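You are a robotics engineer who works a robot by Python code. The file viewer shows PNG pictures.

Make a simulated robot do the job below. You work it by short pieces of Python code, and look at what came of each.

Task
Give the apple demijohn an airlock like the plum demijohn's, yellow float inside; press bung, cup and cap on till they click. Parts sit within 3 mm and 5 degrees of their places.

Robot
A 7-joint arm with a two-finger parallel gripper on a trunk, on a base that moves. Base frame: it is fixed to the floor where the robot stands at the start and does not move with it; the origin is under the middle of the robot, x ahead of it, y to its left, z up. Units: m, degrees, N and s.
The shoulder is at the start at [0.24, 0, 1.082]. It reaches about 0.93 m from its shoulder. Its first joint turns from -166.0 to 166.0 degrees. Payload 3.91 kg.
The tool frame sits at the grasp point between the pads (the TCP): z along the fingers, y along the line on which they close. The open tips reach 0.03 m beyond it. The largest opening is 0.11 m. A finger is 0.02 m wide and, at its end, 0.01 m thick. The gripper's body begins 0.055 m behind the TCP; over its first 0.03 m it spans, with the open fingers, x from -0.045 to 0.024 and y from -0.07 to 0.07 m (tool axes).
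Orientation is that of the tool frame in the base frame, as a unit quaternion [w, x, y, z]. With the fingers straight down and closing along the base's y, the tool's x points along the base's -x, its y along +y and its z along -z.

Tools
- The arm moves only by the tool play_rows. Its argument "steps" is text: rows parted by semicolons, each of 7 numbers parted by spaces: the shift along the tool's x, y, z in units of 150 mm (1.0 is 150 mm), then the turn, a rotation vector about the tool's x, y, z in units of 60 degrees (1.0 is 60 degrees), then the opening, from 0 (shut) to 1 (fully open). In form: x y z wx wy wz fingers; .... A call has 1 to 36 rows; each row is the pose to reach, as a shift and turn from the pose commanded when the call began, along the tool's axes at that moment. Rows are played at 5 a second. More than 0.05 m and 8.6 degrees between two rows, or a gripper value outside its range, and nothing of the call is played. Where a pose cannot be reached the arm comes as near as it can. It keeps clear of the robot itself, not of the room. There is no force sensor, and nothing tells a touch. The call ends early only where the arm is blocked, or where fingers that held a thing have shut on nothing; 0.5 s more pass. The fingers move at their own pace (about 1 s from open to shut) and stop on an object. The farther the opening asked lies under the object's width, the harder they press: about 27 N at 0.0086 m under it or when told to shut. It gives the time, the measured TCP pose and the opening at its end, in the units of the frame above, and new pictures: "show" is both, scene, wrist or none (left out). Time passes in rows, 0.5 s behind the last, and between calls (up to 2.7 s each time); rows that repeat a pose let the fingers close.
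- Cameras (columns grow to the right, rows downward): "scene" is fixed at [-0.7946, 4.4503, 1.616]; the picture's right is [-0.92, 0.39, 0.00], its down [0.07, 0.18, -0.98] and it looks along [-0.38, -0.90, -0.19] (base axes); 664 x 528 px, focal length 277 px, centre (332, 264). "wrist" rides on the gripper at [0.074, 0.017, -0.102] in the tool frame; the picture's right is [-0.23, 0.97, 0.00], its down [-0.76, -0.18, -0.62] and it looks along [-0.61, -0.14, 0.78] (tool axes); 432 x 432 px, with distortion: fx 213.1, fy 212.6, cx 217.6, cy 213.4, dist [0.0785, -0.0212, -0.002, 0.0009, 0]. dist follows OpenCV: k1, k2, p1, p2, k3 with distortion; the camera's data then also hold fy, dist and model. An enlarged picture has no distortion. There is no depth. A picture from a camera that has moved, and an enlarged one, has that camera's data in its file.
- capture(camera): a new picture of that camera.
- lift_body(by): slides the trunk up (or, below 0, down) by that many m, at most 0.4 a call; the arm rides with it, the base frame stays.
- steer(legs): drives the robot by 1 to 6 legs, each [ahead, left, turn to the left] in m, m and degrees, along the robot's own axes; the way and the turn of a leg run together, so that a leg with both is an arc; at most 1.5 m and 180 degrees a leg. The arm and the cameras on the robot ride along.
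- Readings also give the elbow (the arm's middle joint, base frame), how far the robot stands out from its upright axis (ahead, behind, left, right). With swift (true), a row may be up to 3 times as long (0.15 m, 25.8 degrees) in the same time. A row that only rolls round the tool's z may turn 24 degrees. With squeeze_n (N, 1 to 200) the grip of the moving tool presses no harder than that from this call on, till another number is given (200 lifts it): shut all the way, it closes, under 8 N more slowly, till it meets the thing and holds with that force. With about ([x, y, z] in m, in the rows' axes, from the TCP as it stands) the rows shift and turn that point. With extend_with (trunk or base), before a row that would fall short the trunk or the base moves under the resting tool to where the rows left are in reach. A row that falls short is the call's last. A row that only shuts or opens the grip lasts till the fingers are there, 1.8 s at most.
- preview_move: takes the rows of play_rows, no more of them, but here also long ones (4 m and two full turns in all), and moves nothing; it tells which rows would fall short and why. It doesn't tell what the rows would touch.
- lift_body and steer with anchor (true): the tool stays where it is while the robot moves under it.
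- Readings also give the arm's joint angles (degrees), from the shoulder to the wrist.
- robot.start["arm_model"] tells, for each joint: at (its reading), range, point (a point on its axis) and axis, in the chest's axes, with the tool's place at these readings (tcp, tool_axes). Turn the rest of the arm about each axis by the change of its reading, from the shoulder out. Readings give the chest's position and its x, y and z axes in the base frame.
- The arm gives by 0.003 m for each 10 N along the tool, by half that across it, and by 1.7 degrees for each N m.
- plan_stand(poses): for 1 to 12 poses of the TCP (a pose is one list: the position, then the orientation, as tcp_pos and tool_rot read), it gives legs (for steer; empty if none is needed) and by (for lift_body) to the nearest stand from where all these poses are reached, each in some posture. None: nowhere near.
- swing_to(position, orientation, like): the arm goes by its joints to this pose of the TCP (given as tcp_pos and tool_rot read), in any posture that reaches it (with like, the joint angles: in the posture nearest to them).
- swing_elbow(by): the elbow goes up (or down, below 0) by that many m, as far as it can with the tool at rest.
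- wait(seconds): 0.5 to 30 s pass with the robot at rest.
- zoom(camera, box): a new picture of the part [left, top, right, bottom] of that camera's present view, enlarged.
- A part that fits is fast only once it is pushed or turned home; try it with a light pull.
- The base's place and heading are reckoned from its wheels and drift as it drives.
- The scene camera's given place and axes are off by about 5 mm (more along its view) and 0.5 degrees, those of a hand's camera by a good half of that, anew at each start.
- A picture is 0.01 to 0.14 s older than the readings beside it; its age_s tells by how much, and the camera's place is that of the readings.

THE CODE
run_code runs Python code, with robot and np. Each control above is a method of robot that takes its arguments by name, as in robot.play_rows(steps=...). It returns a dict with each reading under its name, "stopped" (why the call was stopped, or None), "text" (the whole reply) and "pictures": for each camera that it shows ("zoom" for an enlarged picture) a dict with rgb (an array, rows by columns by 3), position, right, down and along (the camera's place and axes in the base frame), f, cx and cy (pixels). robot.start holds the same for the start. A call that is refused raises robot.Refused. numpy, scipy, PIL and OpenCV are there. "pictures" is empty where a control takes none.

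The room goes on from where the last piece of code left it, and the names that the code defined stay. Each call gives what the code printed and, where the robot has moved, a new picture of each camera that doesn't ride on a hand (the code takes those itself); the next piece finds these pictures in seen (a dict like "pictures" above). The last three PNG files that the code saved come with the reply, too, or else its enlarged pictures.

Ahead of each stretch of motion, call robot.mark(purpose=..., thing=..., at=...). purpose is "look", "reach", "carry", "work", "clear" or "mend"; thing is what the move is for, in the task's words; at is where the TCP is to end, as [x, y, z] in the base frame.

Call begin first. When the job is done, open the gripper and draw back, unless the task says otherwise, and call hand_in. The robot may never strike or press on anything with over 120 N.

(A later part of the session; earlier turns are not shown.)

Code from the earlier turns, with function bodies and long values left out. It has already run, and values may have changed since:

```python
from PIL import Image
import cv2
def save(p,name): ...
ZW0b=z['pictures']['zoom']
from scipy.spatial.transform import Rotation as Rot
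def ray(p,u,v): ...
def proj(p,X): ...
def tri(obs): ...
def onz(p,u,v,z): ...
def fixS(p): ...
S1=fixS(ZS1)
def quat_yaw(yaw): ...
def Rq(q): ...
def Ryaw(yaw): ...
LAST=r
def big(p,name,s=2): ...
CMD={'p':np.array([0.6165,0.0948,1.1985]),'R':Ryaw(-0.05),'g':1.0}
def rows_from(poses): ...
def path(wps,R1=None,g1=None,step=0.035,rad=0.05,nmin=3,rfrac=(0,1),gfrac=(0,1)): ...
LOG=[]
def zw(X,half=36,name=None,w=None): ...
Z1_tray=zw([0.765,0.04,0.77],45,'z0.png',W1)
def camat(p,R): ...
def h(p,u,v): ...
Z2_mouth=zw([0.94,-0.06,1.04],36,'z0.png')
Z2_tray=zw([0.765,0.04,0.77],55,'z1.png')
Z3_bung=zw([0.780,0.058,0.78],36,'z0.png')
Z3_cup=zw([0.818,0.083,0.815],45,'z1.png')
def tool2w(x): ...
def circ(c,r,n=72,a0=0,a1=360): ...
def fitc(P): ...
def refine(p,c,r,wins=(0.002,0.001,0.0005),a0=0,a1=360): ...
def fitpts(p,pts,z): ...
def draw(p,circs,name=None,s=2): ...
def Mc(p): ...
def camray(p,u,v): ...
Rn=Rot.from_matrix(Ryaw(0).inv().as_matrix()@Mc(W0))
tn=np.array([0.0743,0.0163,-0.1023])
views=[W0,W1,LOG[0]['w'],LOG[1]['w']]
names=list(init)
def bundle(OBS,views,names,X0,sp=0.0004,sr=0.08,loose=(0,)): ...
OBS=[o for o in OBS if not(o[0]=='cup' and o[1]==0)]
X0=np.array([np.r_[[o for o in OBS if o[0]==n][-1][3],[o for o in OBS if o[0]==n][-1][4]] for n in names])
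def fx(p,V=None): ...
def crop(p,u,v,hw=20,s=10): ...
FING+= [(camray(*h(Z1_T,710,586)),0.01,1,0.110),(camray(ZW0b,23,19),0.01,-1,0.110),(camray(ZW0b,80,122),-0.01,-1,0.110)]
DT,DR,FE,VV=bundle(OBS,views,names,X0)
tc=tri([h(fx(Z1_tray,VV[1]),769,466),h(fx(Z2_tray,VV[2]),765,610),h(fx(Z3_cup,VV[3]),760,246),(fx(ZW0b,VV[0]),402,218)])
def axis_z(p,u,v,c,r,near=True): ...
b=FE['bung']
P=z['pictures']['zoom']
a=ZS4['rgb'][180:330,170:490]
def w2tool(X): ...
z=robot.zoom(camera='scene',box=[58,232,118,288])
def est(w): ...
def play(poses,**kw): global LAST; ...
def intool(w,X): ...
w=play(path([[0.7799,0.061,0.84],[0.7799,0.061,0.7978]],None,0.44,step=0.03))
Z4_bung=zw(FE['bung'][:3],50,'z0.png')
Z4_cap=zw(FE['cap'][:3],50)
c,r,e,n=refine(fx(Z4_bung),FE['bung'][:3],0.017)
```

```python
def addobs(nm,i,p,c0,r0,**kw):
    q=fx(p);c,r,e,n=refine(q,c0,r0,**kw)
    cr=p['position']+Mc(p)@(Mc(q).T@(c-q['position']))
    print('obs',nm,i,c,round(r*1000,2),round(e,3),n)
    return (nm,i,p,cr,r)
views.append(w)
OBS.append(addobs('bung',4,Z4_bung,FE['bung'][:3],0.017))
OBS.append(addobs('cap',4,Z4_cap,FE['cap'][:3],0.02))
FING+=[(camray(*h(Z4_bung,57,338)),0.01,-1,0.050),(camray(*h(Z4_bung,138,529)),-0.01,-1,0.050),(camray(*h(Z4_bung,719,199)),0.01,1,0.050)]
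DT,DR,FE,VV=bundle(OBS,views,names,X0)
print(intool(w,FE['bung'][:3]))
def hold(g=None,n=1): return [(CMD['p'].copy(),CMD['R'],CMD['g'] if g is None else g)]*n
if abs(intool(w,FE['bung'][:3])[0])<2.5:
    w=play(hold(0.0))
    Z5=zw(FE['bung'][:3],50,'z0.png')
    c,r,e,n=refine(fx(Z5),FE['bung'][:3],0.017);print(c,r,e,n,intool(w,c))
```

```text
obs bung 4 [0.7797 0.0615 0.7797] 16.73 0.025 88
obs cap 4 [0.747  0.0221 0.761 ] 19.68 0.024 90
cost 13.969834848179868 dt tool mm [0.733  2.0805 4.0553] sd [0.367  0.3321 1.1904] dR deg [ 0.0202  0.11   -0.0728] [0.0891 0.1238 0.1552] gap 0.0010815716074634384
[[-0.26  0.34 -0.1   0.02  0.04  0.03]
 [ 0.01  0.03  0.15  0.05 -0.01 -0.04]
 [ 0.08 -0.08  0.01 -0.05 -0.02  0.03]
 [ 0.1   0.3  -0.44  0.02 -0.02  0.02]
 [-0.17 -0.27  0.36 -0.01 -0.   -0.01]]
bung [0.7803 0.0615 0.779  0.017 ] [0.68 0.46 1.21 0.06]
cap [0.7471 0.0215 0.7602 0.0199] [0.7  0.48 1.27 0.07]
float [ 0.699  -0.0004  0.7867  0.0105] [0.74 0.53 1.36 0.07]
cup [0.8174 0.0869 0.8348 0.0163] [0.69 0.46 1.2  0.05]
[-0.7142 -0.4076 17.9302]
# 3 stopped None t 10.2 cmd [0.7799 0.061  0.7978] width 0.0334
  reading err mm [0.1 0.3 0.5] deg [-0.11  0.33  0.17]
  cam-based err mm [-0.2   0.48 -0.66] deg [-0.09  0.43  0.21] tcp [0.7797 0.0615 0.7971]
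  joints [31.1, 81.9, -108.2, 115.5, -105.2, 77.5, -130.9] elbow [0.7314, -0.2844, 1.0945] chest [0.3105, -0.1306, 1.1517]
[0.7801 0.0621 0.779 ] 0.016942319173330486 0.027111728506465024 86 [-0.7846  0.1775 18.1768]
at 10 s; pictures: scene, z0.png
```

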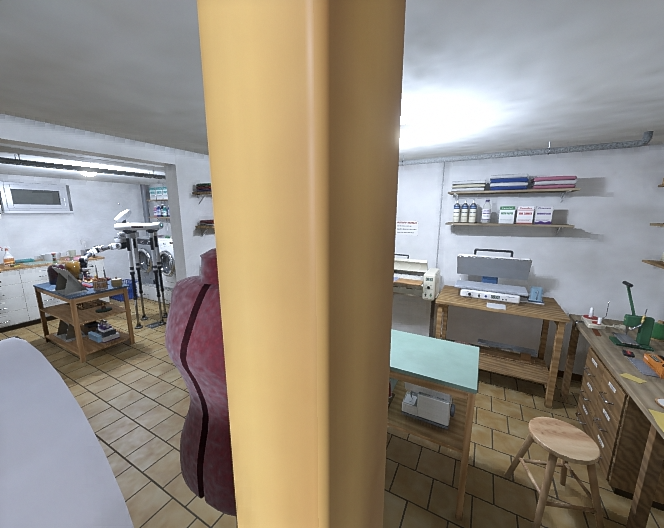

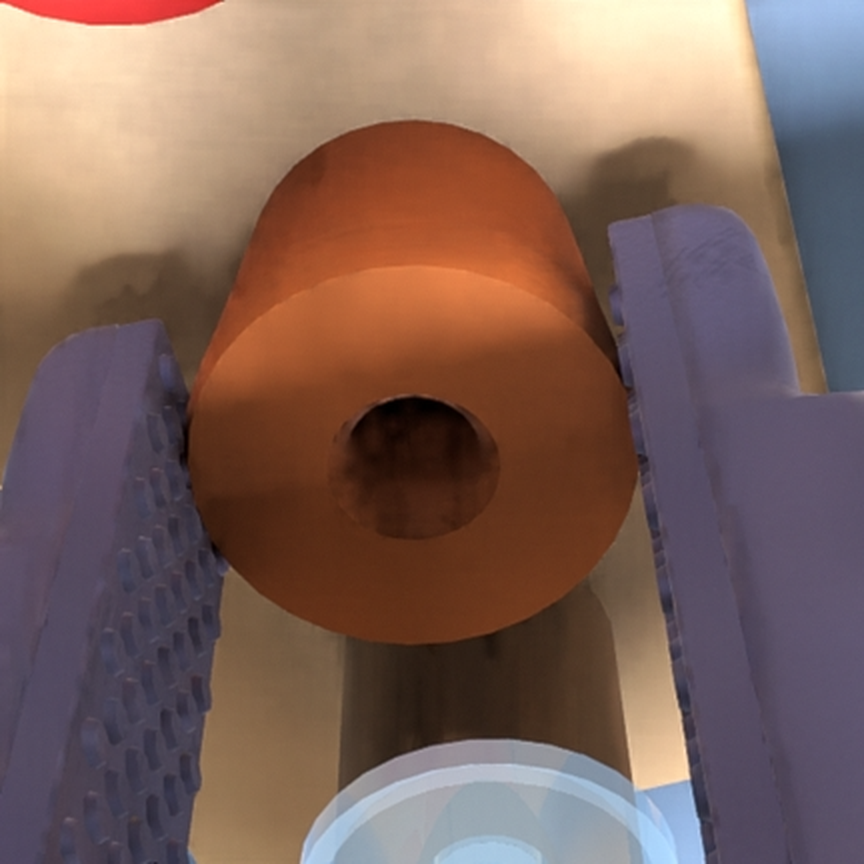

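```python
robot.mark(purpose='carry',thing='bung',at=[0.929,-0.045,1.08])
YD=8
pp=path([[0.7799,0.061,1.16],[0.928,-0.045,1.16]],Ryaw(YD),None,step=0.045,rad=0.11,rfrac=(0.3,1))
print(len(pp),robot.preview_move(steps=rows_from(pp))['text'])
w=play(pp);big(w,'w.png')
M0=np.array([0.929,-0.045,1.0395])
Z6_m=zw(M0,40,'z0.png')
Z6_b=zw(tool2w([0,0,0.018]),50)
Z6_p=zw([1.03,0.11,1.07],45,'z1.png')
c,r,e,n=refine(fx(Z6_b),est(w)[0]+[0,0,-0.0182],0.017);print(c,r,e,n,intool(w,c))
```

```text
17 every row is in reach
# 4 stopped None t 14.1 cmd [ 0.928 -0.045  1.16 ] width 0.0334
  reading err mm [ 0.3 -0.2 -0.8] deg [ 0.02 -0.23  0.26]
  cam-based err mm [-0.4  -0.82 -0.02] deg [ 0.03 -0.14  0.1 ] tcp [ 0.9276 -0.0458  1.16  ]
  joints [37.1, 106.3, -74.9, 88.5, -73.7, 104.8, -132.6] elbow [0.7031, -0.3091, 1.2637] chest [0.3104, -0.1307, 1.1534]
[ 0.9284 -0.0455  1.1418] 0.017010021568928717 0.03207122730852427 85 [-0.8354  0.1906 18.2021]
at 14 s; pictures: scene, w.png, z0.png, z1.png
```

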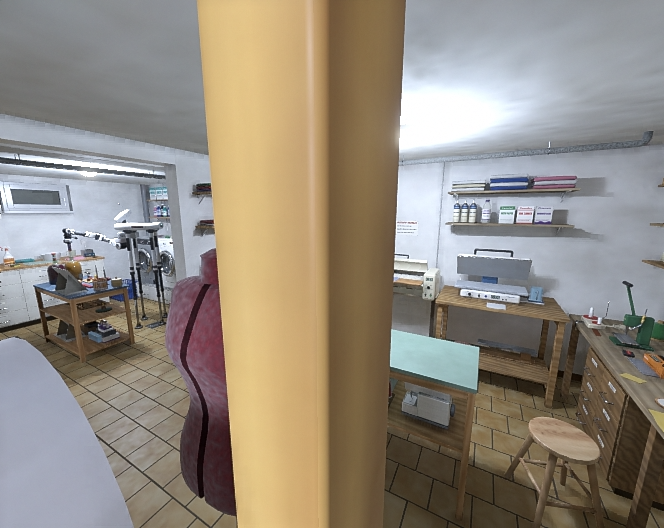

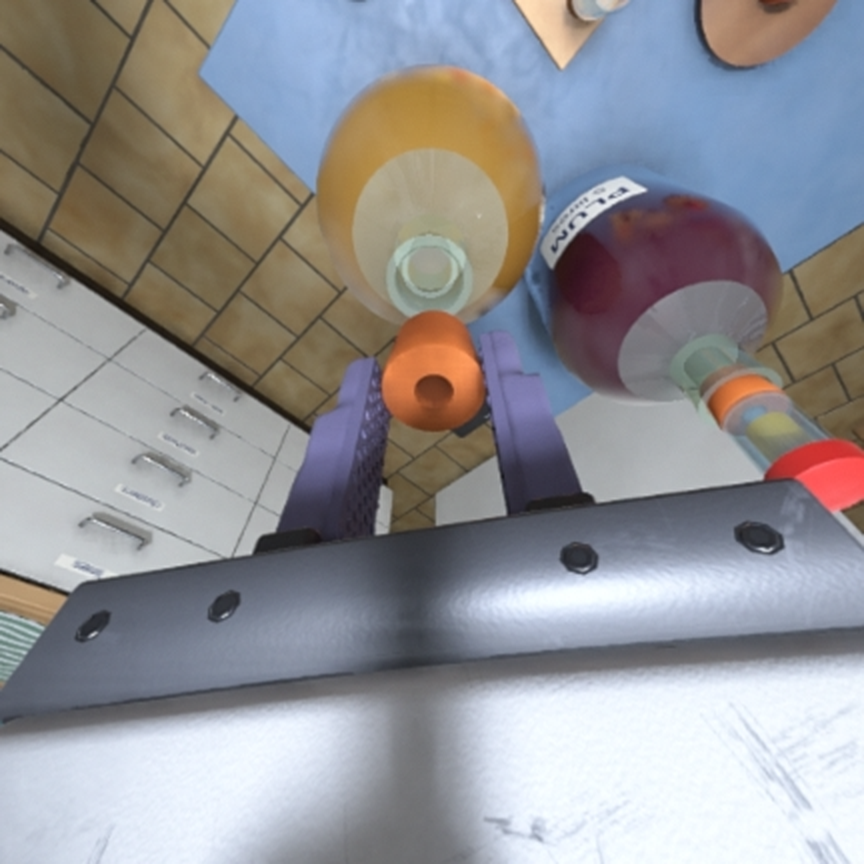

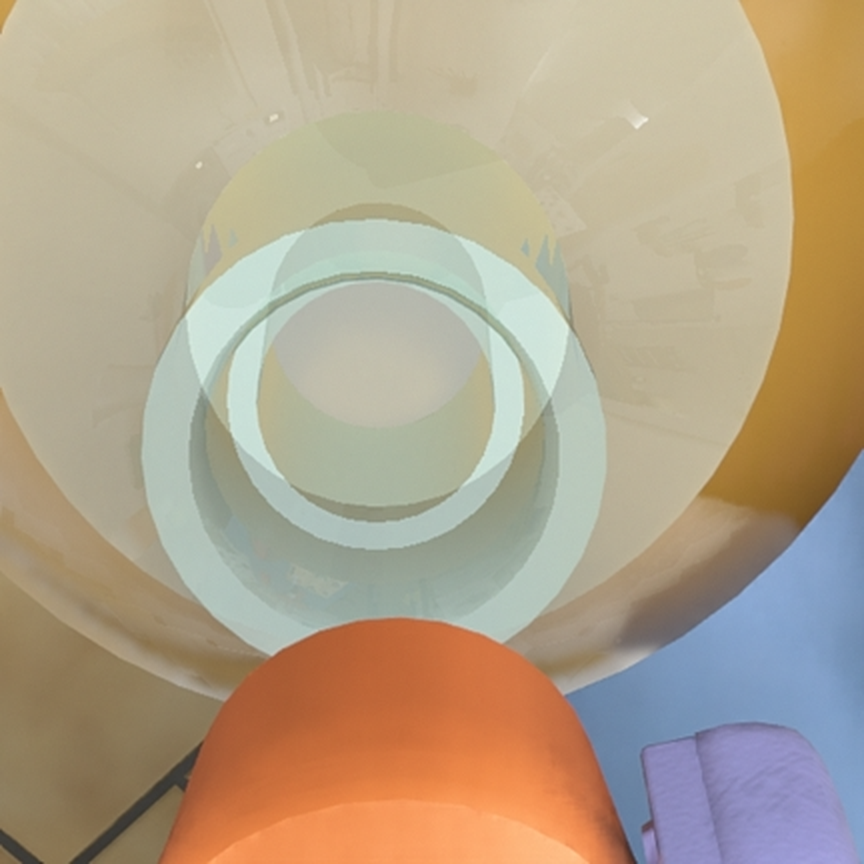

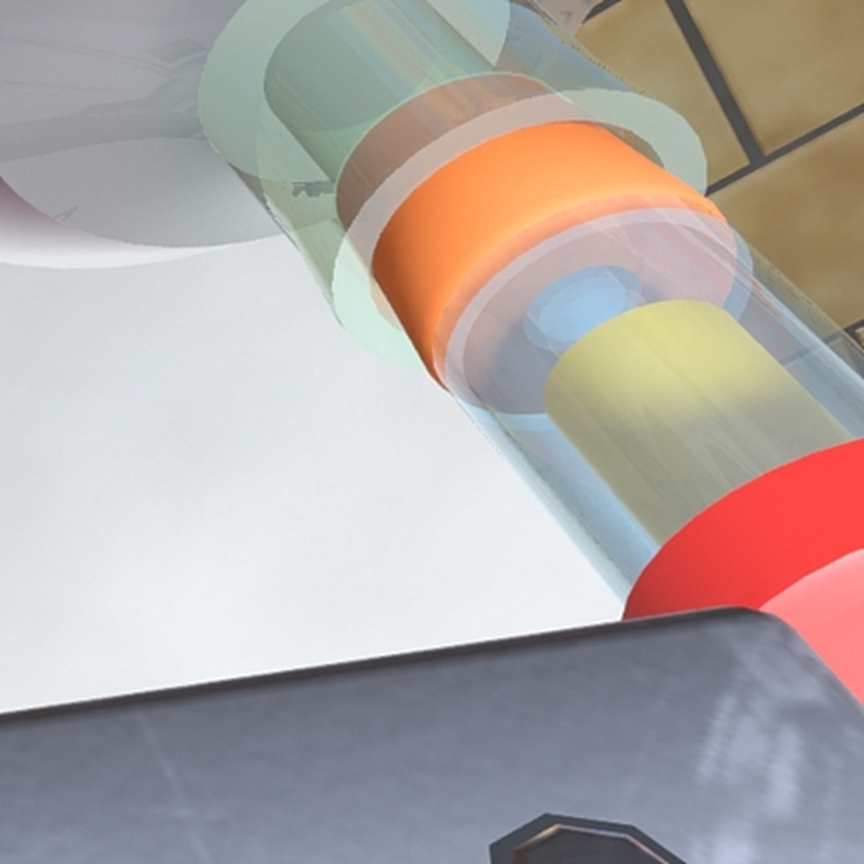

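```python
views.append(w)
c6,r6,_=fitpts(fx(Z6_m),[(375,219),(142,455),(606,455),(185,318),(560,318),(230,630),(540,615)],1.0395);print(c6,r6)
c2,r2,_=fitpts(fx(Z2_mouth),[(440,281),(520,291),(600,332),(668,415),(660,490),(600,529),(500,531),(400,494)],1.0395);print(c2,r2)
s6,rs6,_=fitpts(fx(Z6_m),[(228,405),(525,405),(377,549),(270,510),(484,508)],1.025)
s2,rs2,_=fitpts(fx(Z2_mouth),[(490,227),(643,335),(560,396),(450,363),(590,255)],1.025)
o=[addobs('mouth',5,Z6_m,c6,r6,wins=(0.0008,0.0004)),addobs('mouth',2,Z2_mouth,c2,r2,wins=(0.0008,0.0004)),
   addobs('seat',5,Z6_m,s6,rs6,wins=(0.0006,0.0004)),addobs('seat',2,Z2_mouth,s2,rs2,wins=(0.0008,0.0004))]
Image.fromarray(np.hstack([draw(Z6_m,[o[0][3:],o[2][3:]]),draw(Z2_mouth,[o[1][3:],o[3][3:]])])).save('z0.png')
OBS+=o;names+=['mouth','seat'];X0=np.vstack([X0,np.r_[c6,r6],np.r_[s6,rs6]])
DT,DR,FE,VV=bundle(OBS,views,names,X0)
print('inner',refine(fx(Z6_m,VV[5]),FE['mouth'][:3],0.017,(0.0008,0.0004)))
# plum stack
q=fx(Z6_p,VV[5]);zm=FE['mouth'][2]
pc,pr,e=fitpts(q,[(333,290),(360,220),(440,138),(520,99),(600,89),(680,118),(706,170),(370,350)],zm);print('plum rim',pc,pr,e)
print('bung top',axis_z(*h(q,530,228),pc,0.017)-zm,'bung bottom',axis_z(*h(q,420,96),pc,0.0143)-zm,'float bottom',axis_z(*h(q,610,320),pc,0.0105)-zm,'cap bottom',axis_z(*h(q,740,484),pc,0.02)-zm,'cap top',axis_z(*h(q,820,567),pc,0.02)-zm)
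```

```text
[ 0.9299 -0.0482  1.0395] 0.022037383394493446
[ 0.9304 -0.0461  1.0395] 0.021722395702921445
obs mouth 5 [ 0.9297 -0.0482  1.0395] 22.07 0.037 80
obs mouth 2 [ 0.9304 -0.0465  1.0395] 21.55 0.194 42
obs seat 5 [ 0.929  -0.0482  1.025 ] 14.8 0.027 83
obs seat 2 [ 0.9285 -0.0469  1.025 ] 14.76 0.047 79
cost 32.797912045117585 dt tool mm [1.0922 2.3811 3.531 ] sd [0.3675 0.3349 1.2004] dR deg [-0.0243  0.0113  0.0777] [0.088  0.1195 0.112 ] gap 0.0012531536059136698
[[-0.2   0.63 -0.12  0.03  0.04  0.1 ]
 [-0.02  0.07  0.16  0.06  0.   -0.04]
 [-0.19 -0.24  0.34 -0.07 -0.03 -0.01]
 [ 0.14  0.2  -0.4   0.01 -0.03  0.01]
 [-0.08 -0.34  0.39 -0.02 -0.01 -0.01]
 [ 0.17  0.25 -0.37  0.02  0.    0.01]]
bung [0.7802 0.0613 0.7795 0.017 ] [0.68 0.46 1.22 0.06]
cap [0.7468 0.0214 0.7607 0.0199] [0.68 0.48 1.27 0.07]
float [ 0.6986 -0.0003  0.7873  0.0105] [0.7  0.52 1.37 0.07]
cup [0.8173 0.0865 0.8354 0.0163] [0.7  0.44 1.2  0.05]
mouth [ 0.9291 -0.0476  1.0413  0.0218] [1.07 0.52 1.56 0.13]
seat [ 0.9288 -0.0479  1.0256  0.0148] [1.08 0.53 1.6  0.08]
inner (array([ 0.929 , -0.0477,  1.0413]), np.float64(0.017470345673607238), np.float64(0.028000878696917558), 84)
plum rim [1.0186 0.1306 1.0413] 0.021729610373956036 0.12637207622599733
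bung top 0.015516403668722534 bung bottom -0.01566060427306115 float bottom 0.027446185194492267 cap bottom 0.06099107616915522 cap top 0.07306579880838848
at 14 s; pictures: z0.png
```

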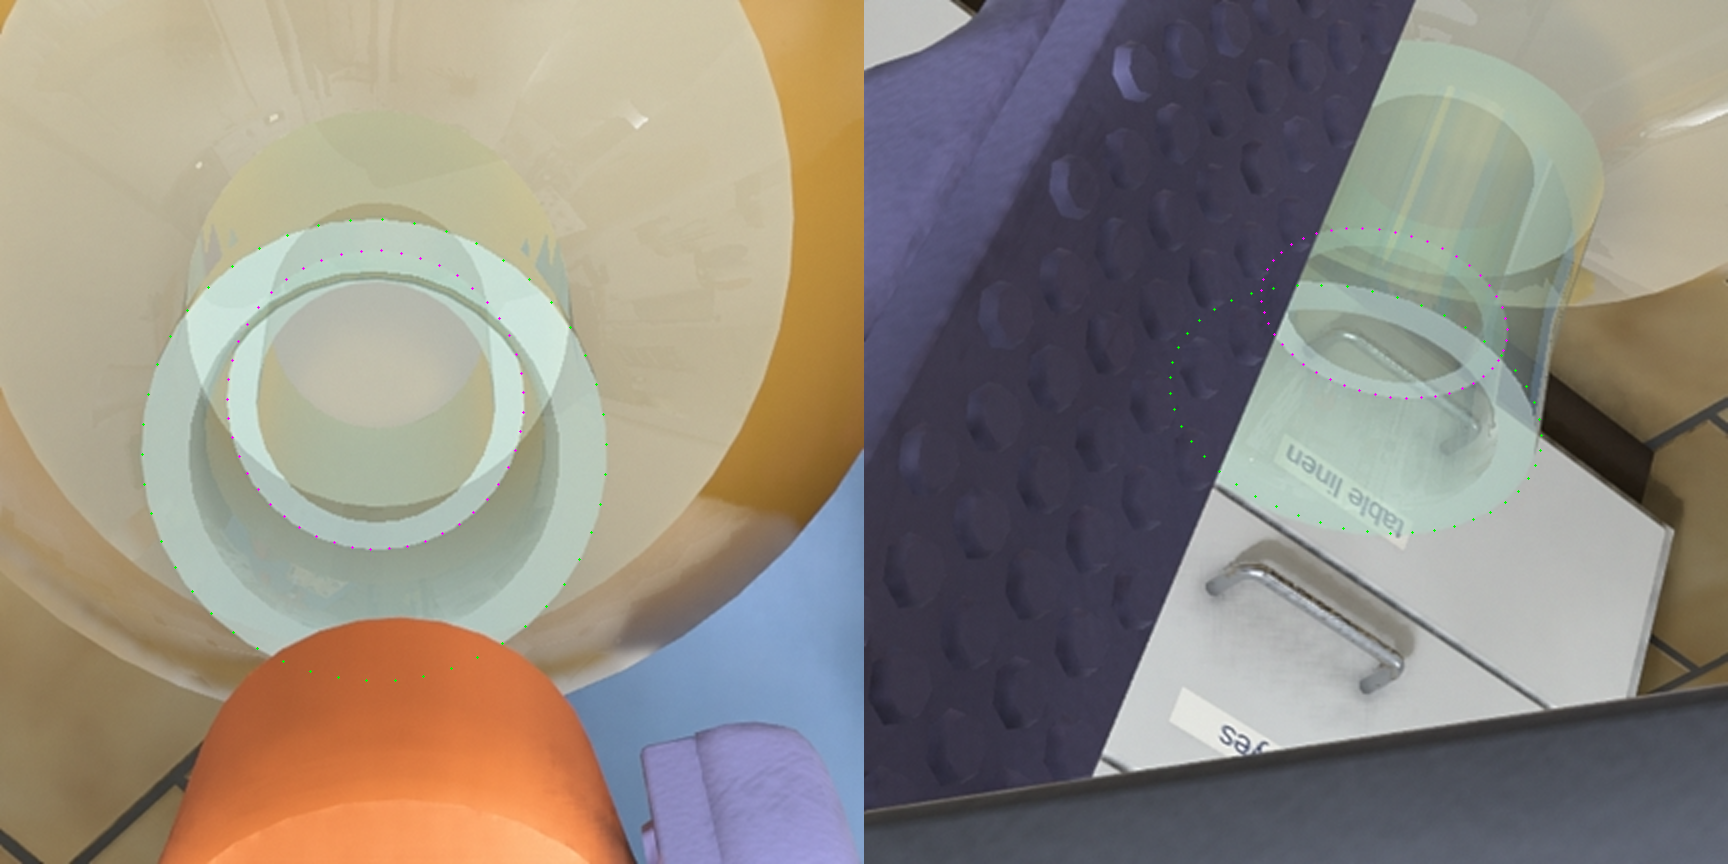

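```python
w=play(path([[0.9284,-0.0476,1.0945]],step=0.03))
Z7=zw([0.929,-0.0477,1.055],50,'z0.png')
cb,r,e,n=refine(fx(Z7),est(w)[0]+[0.0008,0,-0.0178],0.017);print('bung',cb,r,e,n,intool(w,cb))
cm,rm,e,n=refine(fx(Z7),FE['mouth'][:3],0.0218,(0.0015,0.0008,0.0004),a0=80,a1=280);print('mouth',cm,rm,e,n)
cs,rs,e,n=refine(fx(Z7),FE['seat'][:3],0.0148,(0.001,0.0006,0.0004),a0=90,a1=270);print('seat',cs,rs,e,n)
draw(fx(Z7),[(cb,r),(cm,rm),(cs,rs),(cb-[0,0,0.030],0.0143)],'z0.png');
```

```text
# 5 stopped None t 15.3 cmd [ 0.9284 -0.0476  1.0945] width 0.0334
  reading err mm [-0.5  1.   0.8] deg [ 0.13 -0.22  0.26]
  cam-based err mm [-0.13 -0.4   1.17] deg [ 0.03 -0.06  0.26] tcp [ 0.9283 -0.048   1.0957]
  joints [38.9, 101.3, -79.0, 93.7, -78.0, 99.9, -131.3] elbow [0.7026, -0.3271, 1.2319] chest [0.3104, -0.1308, 1.1534]
bung [ 0.9289 -0.0477  1.0779] 0.01702794235398209 0.03264783171271109 86 [-0.6253  0.2447 17.8008]
mouth [ 0.9297 -0.0476  1.0413] 0.022039402821191635 0.023046497110127892 86
seat [ 0.9276 -0.048   1.0256] 0.01427498017531548 0.13089843900236306 53
at 15 s; pictures: scene, z0.png
```

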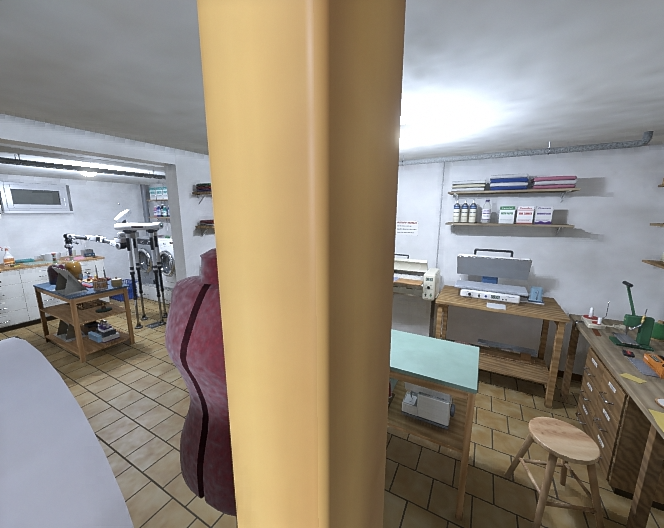

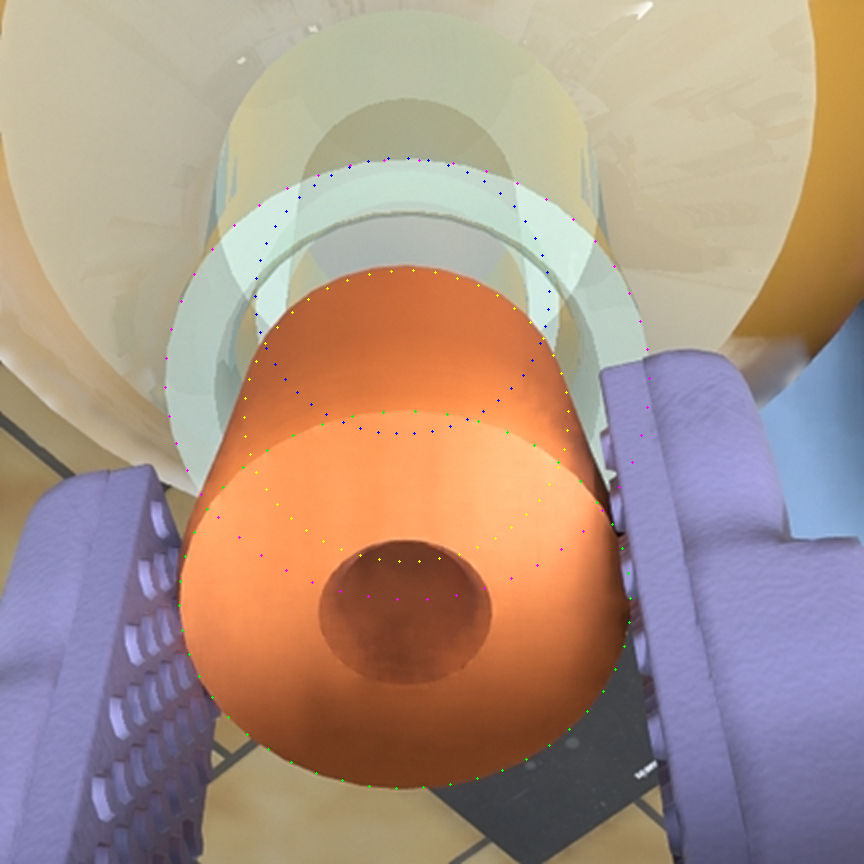

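```python
robot.mark(purpose='work',thing='bung',at=[0.9287,-0.0475,1.075])
def zs(xy,zl,g=None): return [(np.array([xy[0],xy[1],z]),CMD['R'],CMD['g'] if g is None else g) for z in zl]
XY=(0.9287,-0.0475)
w=play(zs(XY,[1.092,1.088,1.084,1.080,1.077,1.074,1.072,1.070,1.068]))
def bungcheck(w,name='z0.png',zb=None):
    Z=zw([0.929,-0.0477,1.045],50,None,w);q=fx(Z)
    cb,r,e,n=refine(q,est(w)[0]+[0.0008,0,-0.0178] if zb is None else [0.929,-0.0477,zb],0.017);print('bung',cb,r,e,n,intool(w,cb))
    cm,rm,e,n=refine(q,FE['mouth'][:3],0.0220,(0.0015,0.0008,0.0004),a0=125,a1=250);print('mouth',cm,rm,e,n)
    draw(q,[(cb,r),(cm,rm),(cb-[0,0,0.0305],0.0143)],name);return Z
Z8=bungcheck(w)
```

```text
# 6 stopped None t 17.5 cmd [ 0.9287 -0.0475  1.068 ] width 0.0334
  reading err mm [-0.8 -0.6  6.3] deg [ 0.16 -0.68  0.15]
  cam-based err mm [-0.06  0.31  5.51] deg [ 0.23 -0.55  0.15] tcp [ 0.9286 -0.0472  1.0735]
  joints [39.2, 99.7, -80.6, 94.9, -79.8, 98.0, -130.9] elbow [0.7067, -0.3273, 1.2181] chest [0.3099, -0.1302, 1.1522]
bung [ 0.9294 -0.0468  1.0557] 0.016919505546418027 0.037549198713973664 88 [-0.6303  0.2088 17.8079]
mouth [ 0.9289 -0.047   1.0413] 0.021864038892389883 0.022489495496358022 90
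at 17 s; pictures: scene, z0.png
```

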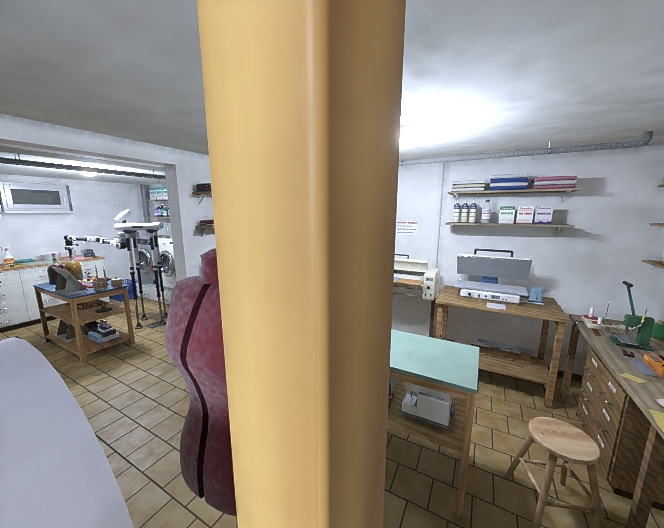

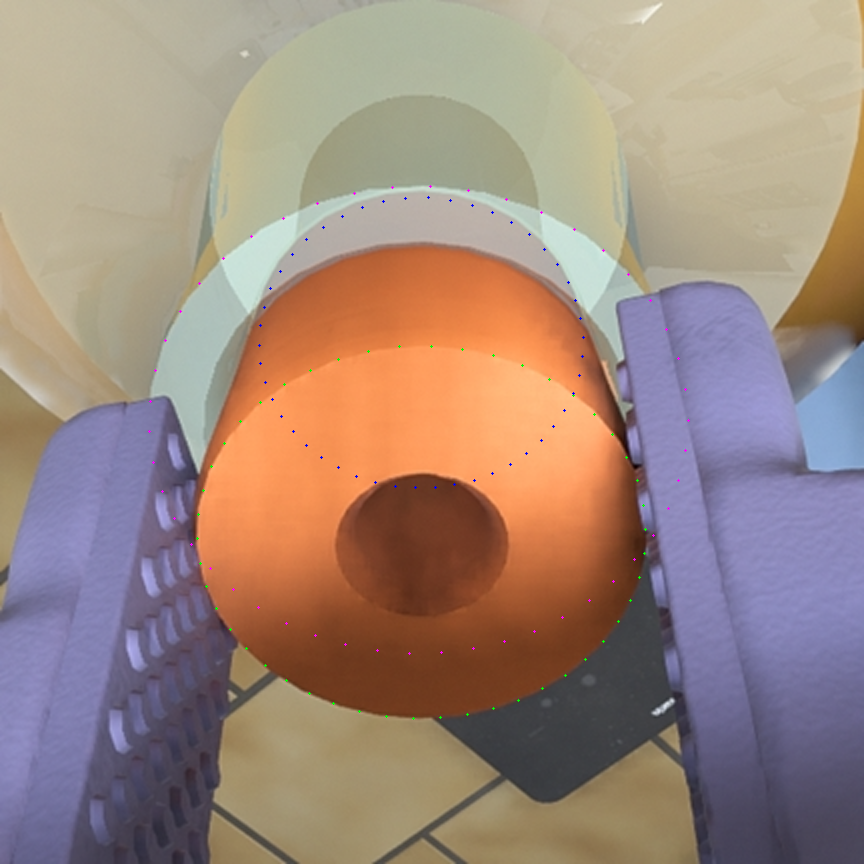

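```python
BOX=[166,126,266,226]
def zb(name=None,box=None):
    p=robot.zoom(camera='wrist',box=box or BOX)['pictures']['zoom']
    if name:big(p,name)
    return p
A=zb()
w=play(zs(XY,[1.071,1.074,1.0755]))
B=zb()
Z9=bungcheck(w,None)
big(np.hstack([A['rgb'],B['rgb']]),'z0.png')
```

```text
# 7 stopped None t 18.3 cmd [ 0.9287 -0.0475  1.0755] width 0.0334
  reading err mm [-0.6 -0.6 -1.2] deg [ 0.01 -0.11  0.26]
  cam-based err mm [ 0.94  0.25 -2.23] deg [-0.02 -0.2   0.29] tcp [ 0.9296 -0.0473  1.0733]
  joints [39.1, 99.8, -80.6, 94.8, -79.5, 98.3, -131.0] elbow [0.7071, -0.3298, 1.221] chest [0.3093, -0.1304, 1.1528]
bung [ 0.9303 -0.047   1.0555] 0.016922629427608055 0.044860445743165334 88 [-0.6135  0.198  17.8021]
mouth [ 0.9297 -0.0471  1.0413] 0.021849237055303186 0.020697679275094583 90
at 18 s; pictures: scene, z0.png
```

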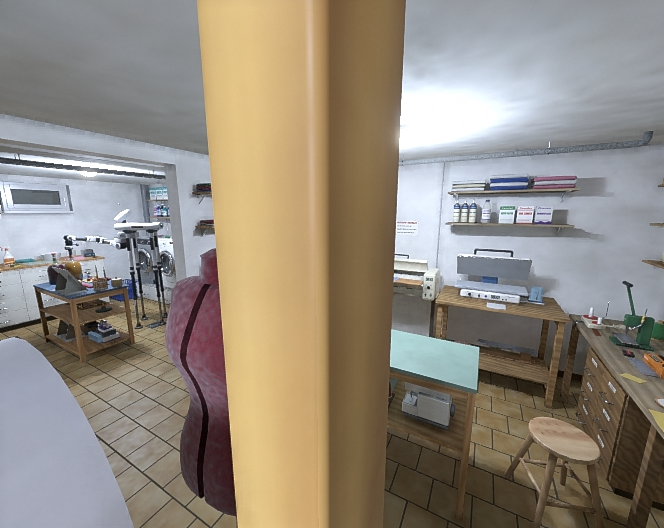

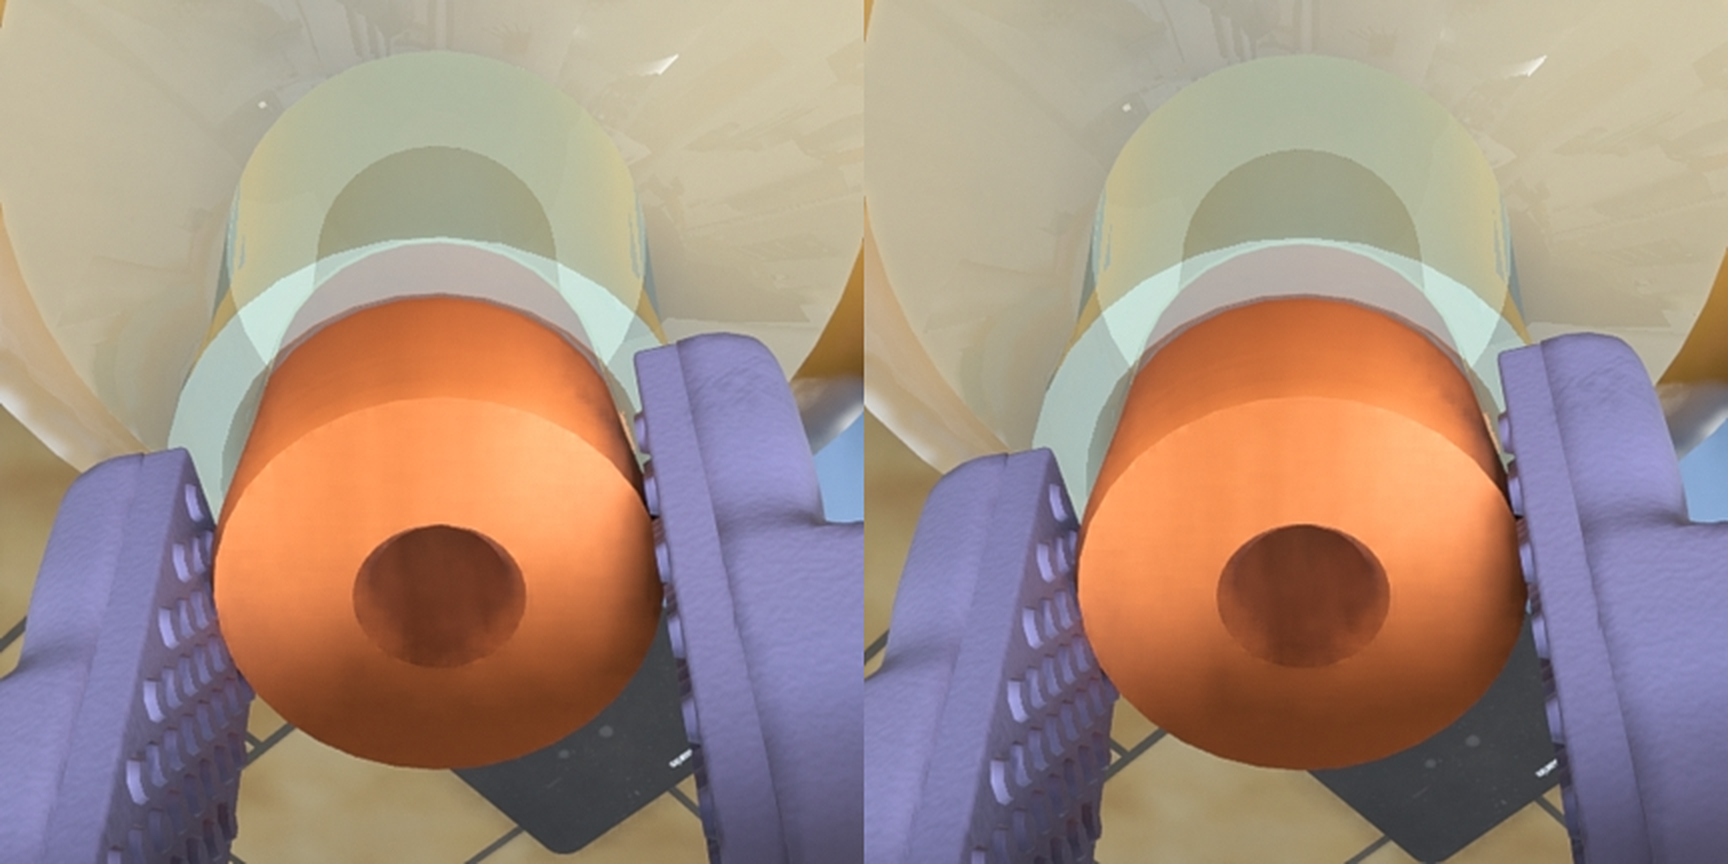

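```python
w=play(zs(XY,[1.0768]))
C=zb()
Z9=bungcheck(w,None)
big(np.hstack([A['rgb'],C['rgb']]),'z0.png')
```

```text
# 8 stopped None t 18.7 cmd [ 0.9287 -0.0475  1.0768] width 0.0334
  reading err mm [-0.6 -0.6 -2.5] deg [0.   0.   0.26]
  cam-based err mm [ 0.97  0.23 -3.55] deg [-0.02 -0.11  0.28] tcp [ 0.9297 -0.0473  1.0732]
  joints [39.1, 99.9, -80.6, 94.8, -79.4, 98.3, -131.0] elbow [0.7071, -0.3298, 1.221] chest [0.3095, -0.1304, 1.1528]
bung [ 0.9303 -0.047   1.0554] 0.016922949400025145 0.04867284180891385 88 [-0.6092  0.1977 17.801 ]
mouth [ 0.9297 -0.0471  1.0413] 0.021837330014679236 0.024407961253490595 90
at 19 s; pictures: scene, z0.png
```

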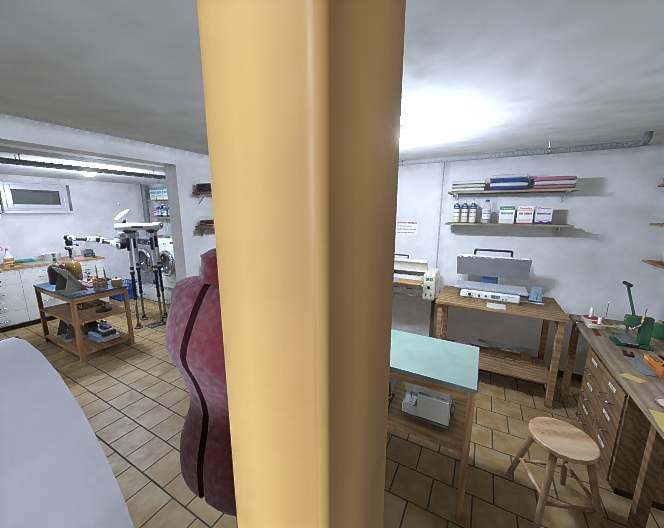

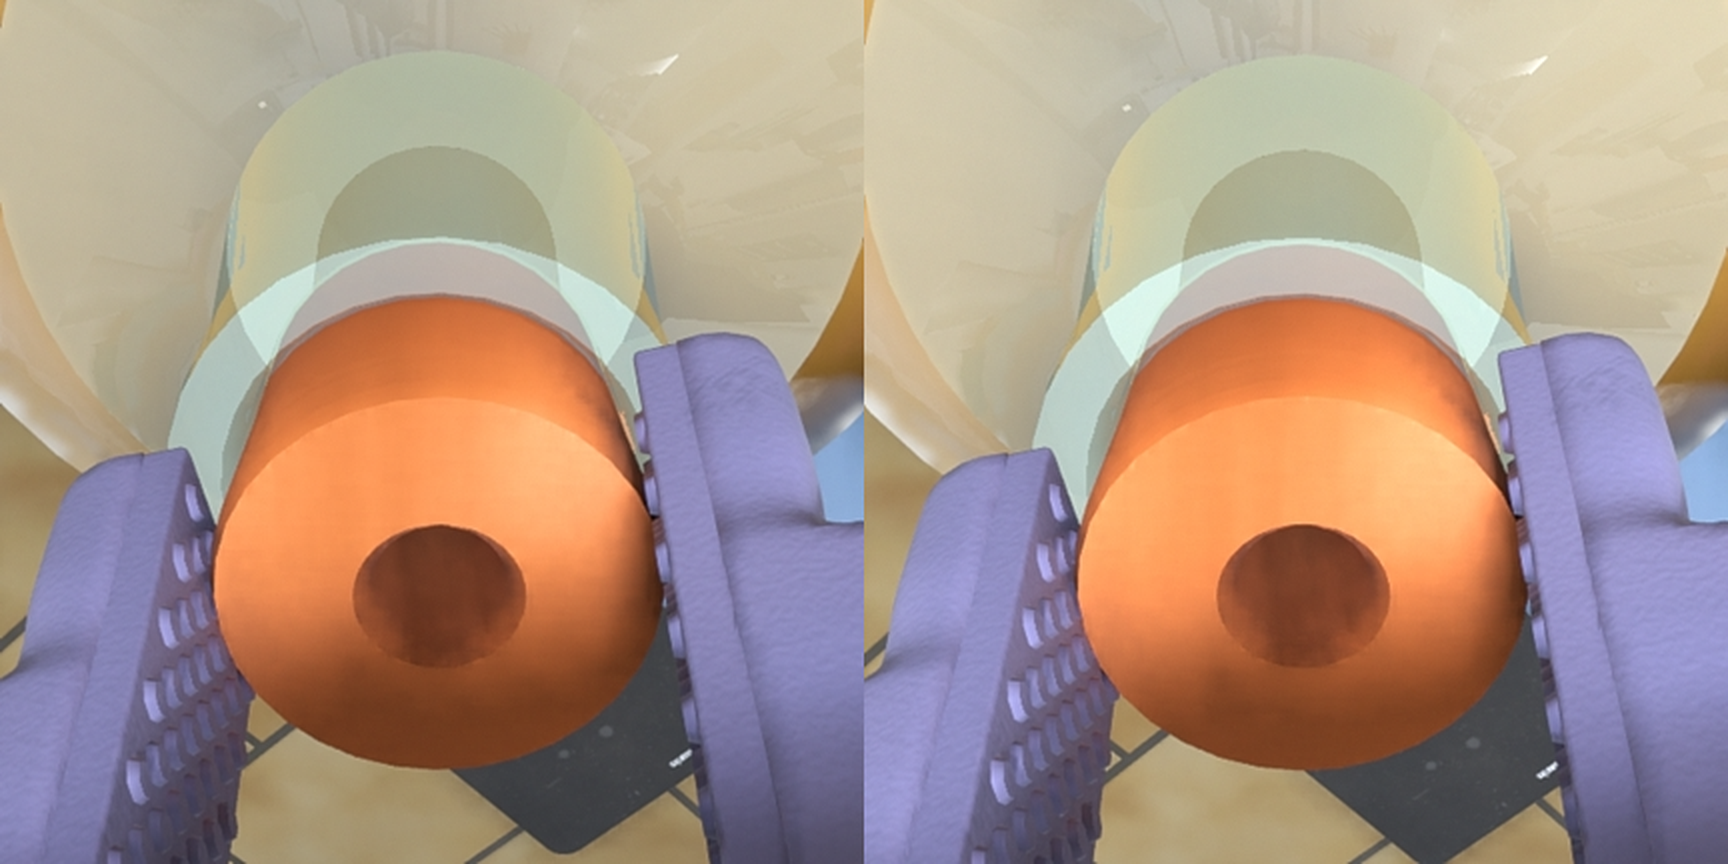

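```python
robot.mark(purpose='clear',thing='bung',at=[0.9287,-0.0475,1.11])
w=play(hold(0.48)+zs(XY,[1.082,1.095,1.108,1.113],0.48))
Z10=zw([0.929,-0.0477,1.05],40);views.append(w)
o=[addobs('bung2',6,Z10,[0.9295,-0.0474,1.056],0.017),addobs('mouth',6,Z10,FE['mouth'][:3],0.022,wins=(0.0015,0.0008,0.0004),a0=90,a1=280)]
draw(Z10,[k[3:] for k in o],'z0.png')
OBS+=o;names+=['bung2'];X0=np.vstack([X0,[0.9295,-0.0474,1.056,0.017]])
robot.mark(purpose='reach',thing='cup',at=[0.8173,0.0865,0.84])
pp=path([[0.9287,-0.0475,1.14],[0.8173,0.0865,1.14],[0.8173,0.0865,0.89]],Ryaw(38),0.48,step=0.045,rad=[0.03,0.09],rfrac=(0.05,0.7))
print(len(pp),robot.preview_move(steps=rows_from(pp))['text'])
w=play(pp);views.append(w)
Z11=zw(FE['cup'][:3]-[0,0,0.02],45);Z11c=zw(FE['cap'][:3],40)
o=[addobs('cup',7,Z11,FE['cup'][:3],0.0163,wins=(0.0015,0.0008,0.0004)),addobs('cap',7,Z11c,FE['cap'][:3],0.02)]
draw(Z11,[o[0][3:]],'z1.png');big(w,'w.png')
```

```text
# 9 stopped None t 20.7 cmd [ 0.9287 -0.0475  1.113 ] width 0.0525
  reading err mm [ 0.5 -0.4  0.3] deg [0.   0.   0.26]
  cam-based err mm [ 0.82 -1.42  0.66] deg [0.09 0.02 0.16] tcp [ 0.9295 -0.0489  1.1137]
  joints [38.5, 102.8, -77.8, 92.2, -76.6, 101.3, -131.8] elbow [0.704, -0.3197, 1.2372] chest [0.3091, -0.1304, 1.153]
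obs bung2 6 [ 0.9304 -0.0482  1.056 ] 16.96 0.04 87
obs mouth 6 [ 0.93   -0.0484  1.0413] 21.93 0.022 90
14 every row is in reach
# 10 stopped None t 23.9 cmd [0.8173 0.0865 0.89  ] width 0.0525
  reading err mm [ 0.3 -0.1  0.9] deg [-0.25  0.03 -0.08]
  cam-based err mm [-1.91 -0.18 -0.05] deg [-0.05  0.1   0.01] tcp [0.8154 0.0863 0.8899]
  joints [27.3, 88.0, -97.3, 111.2, -94.5, 84.1, -133.8] elbow [0.7457, -0.2645, 1.1344] chest [0.3091, -0.1305, 1.153]
obs cup 7 [0.8167 0.0865 0.8354] 16.38 0.03 84
obs cap 7 [0.7463 0.0216 0.7607] 19.98 0.029 53
at 24 s; pictures: scene, z0.png, z1.png, w.png
```

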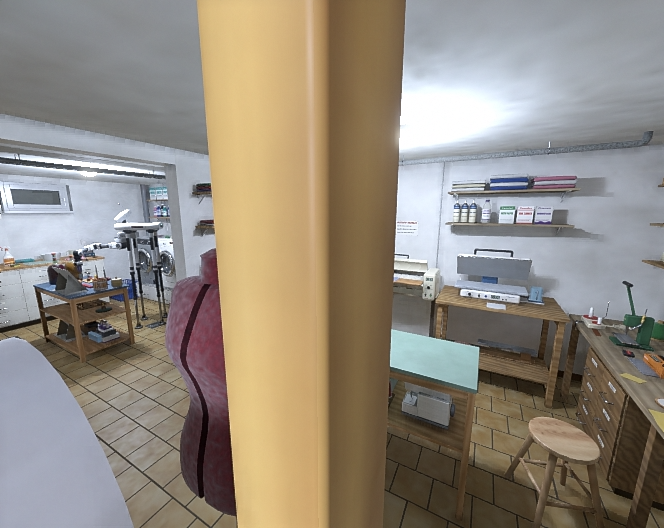

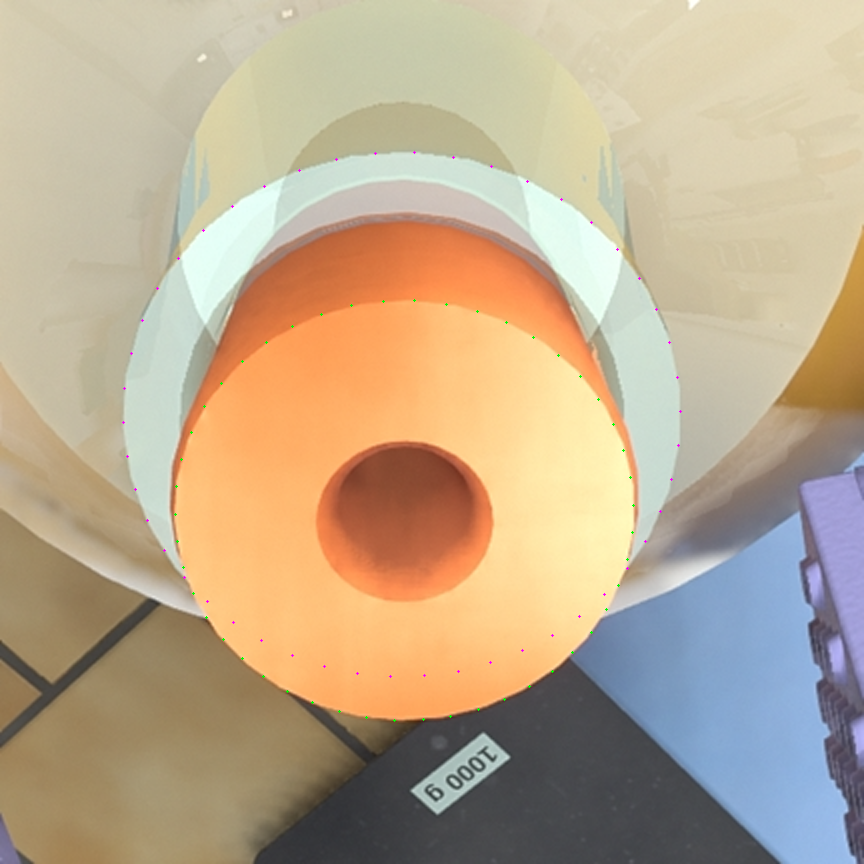

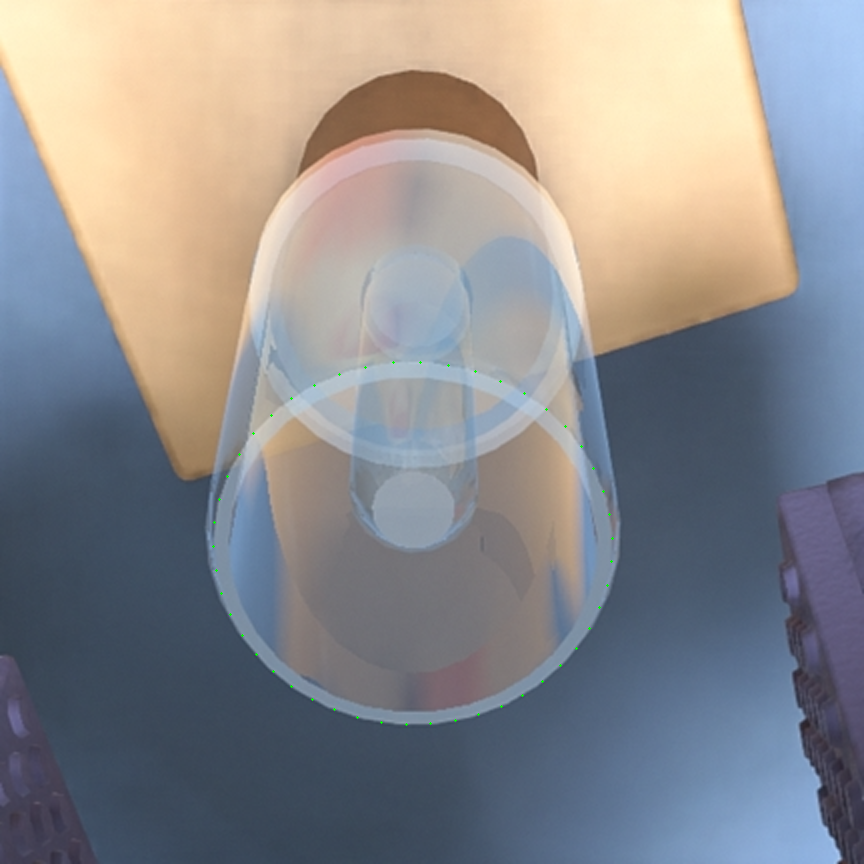

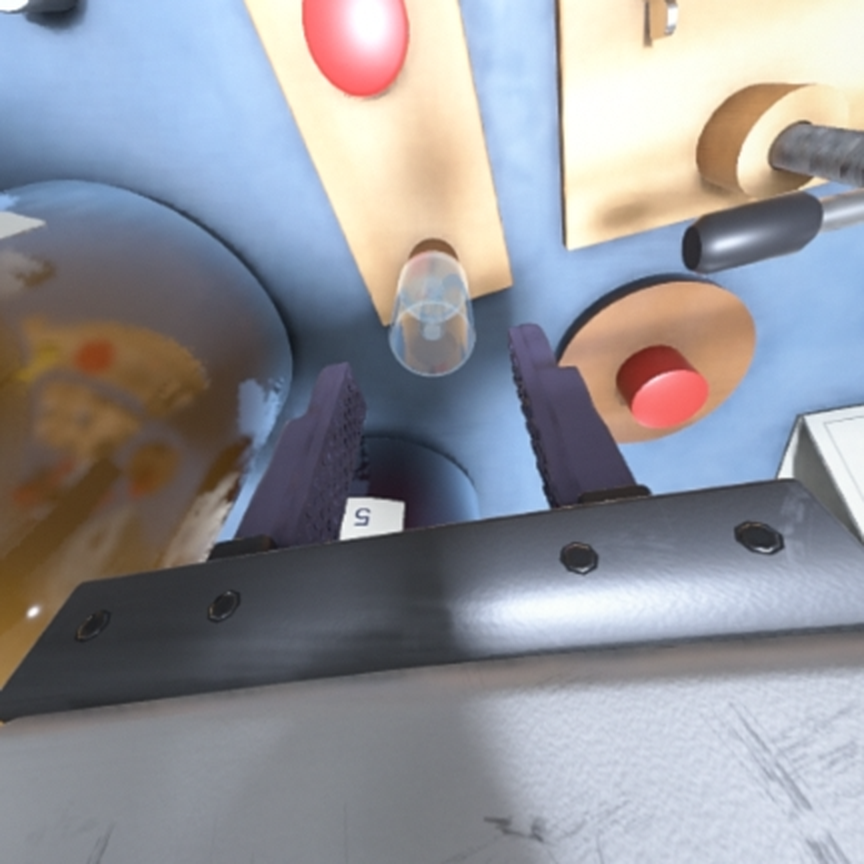

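```python
OBS+=o
DT,DR,FE,VV=bundle(OBS,views,names,X0,sp=0.0005)
print(intool(w,FE['cup'][:3]-VV[7][:3]))
w=play(path([[0.8181,0.0868,0.840]],step=0.03))
Z12=zw(FE['cup'][:3]-[0,0,0.025],60)
c,r,e,n=refine(fx(Z12),FE['cup'][:3],0.0163,(0.0015,0.0008,0.0004));print(c,r,e,n,intool(w,c))
draw(fx(Z12),[(c,r)],'z0.png')
if np.abs(intool(w,c)[:2]).max()<1.5:
    w=play(hold(0.0))
    Z13=zw(FE['cup'][:3]-[0,0,0.025],60)
    c,r,e,n=refine(fx(Z13),c,0.0163,(0.001,0.0008,0.0004));print(c,r,e,n,intool(w,c))
    draw(fx(Z13),[(c,r),(c-[0,0,0.055],0.017)],'z1.png')
```

```text
cost 35.41188271115817 dt tool mm [1.0644 2.4391 3.4852] sd [0.3756 0.3424 1.1929] dR deg [-0.0082 -0.0096  0.0498] [0.0915 0.1221 0.1077] gap 0.0012624021147050444
[[-0.27  0.85 -0.14  0.02  0.03  0.07]
 [-0.04  0.09  0.25  0.07 -0.   -0.05]
 [-0.33 -0.34  0.48 -0.05 -0.04 -0.  ]
 [ 0.    0.15 -0.32  0.01 -0.03  0.01]
 [-0.21 -0.46  0.45 -0.01 -0.   -0.01]
 [ 0.46  0.11 -0.27 -0.01 -0.02  0.01]
 [-0.25  0.32 -0.4   0.02  0.03  0.01]
 [ 0.43  0.04 -0.01 -0.04 -0.01  0.01]]
bung [0.78   0.0612 0.7796 0.017 ] [0.68 0.47 1.23 0.06]
cap [0.7467 0.0213 0.7606 0.02  ] [0.68 0.5  1.26 0.06]
float [ 0.6984 -0.0005  0.7874  0.0105] [0.7  0.53 1.38 0.07]
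cup [0.817  0.0863 0.8357 0.0163] [0.7  0.42 1.19 0.06]
mouth [ 0.9296 -0.048   1.0408  0.0219] [1.   0.43 1.55 0.12]
seat [ 0.9293 -0.0482  1.0251  0.0148] [1.02 0.45 1.59 0.08]
bung2 [ 0.9302 -0.0478  1.0552  0.017 ] [45.96  4.1  92.31 10.  ]
[-1.0312 -0.7549 54.2374]
# 11 stopped None t 24.8 cmd [0.8181 0.0868 0.84  ] width 0.0525
  reading err mm [-0.3  0.7 -0.8] deg [-0.25  0.03 -0.08]
  cam-based err mm [-1.37  2.27 -0.44] deg [-0.21  0.11  0.11] tcp [0.8167 0.0891 0.8396]
  joints [26.5, 84.6, -102.4, 109.0, -99.2, 80.4, -134.1] elbow [0.7445, -0.2577, 1.1123] chest [0.3091, -0.1305, 1.153]
[0.8174 0.0881 0.8357] 0.015758930733972092 0.10561757226894286 72 [ 0.0586 -1.186   3.863 ]
# 12 stopped None t 25.8 cmd [0.8181 0.0868 0.84  ] width 0.0329
  reading err mm [-0.4  0.8 -0.7] deg [-0.25  0.03 -0.08]
  cam-based err mm [-1.35  2.29 -0.32] deg [-0.19  0.1   0.12] tcp [0.8167 0.0891 0.8397]
  joints [26.5, 84.7, -102.4, 109.1, -99.2, 80.4, -134.1] elbow [0.7447, -0.2602, 1.1113] chest [0.3091, -0.1305, 1.153]
[0.8173 0.0886 0.8357] 0.015835937366595665 0.10545714086973405 68 [-0.1674 -0.7412  3.9805]
at 26 s; pictures: scene, z0.png, z1.png
```

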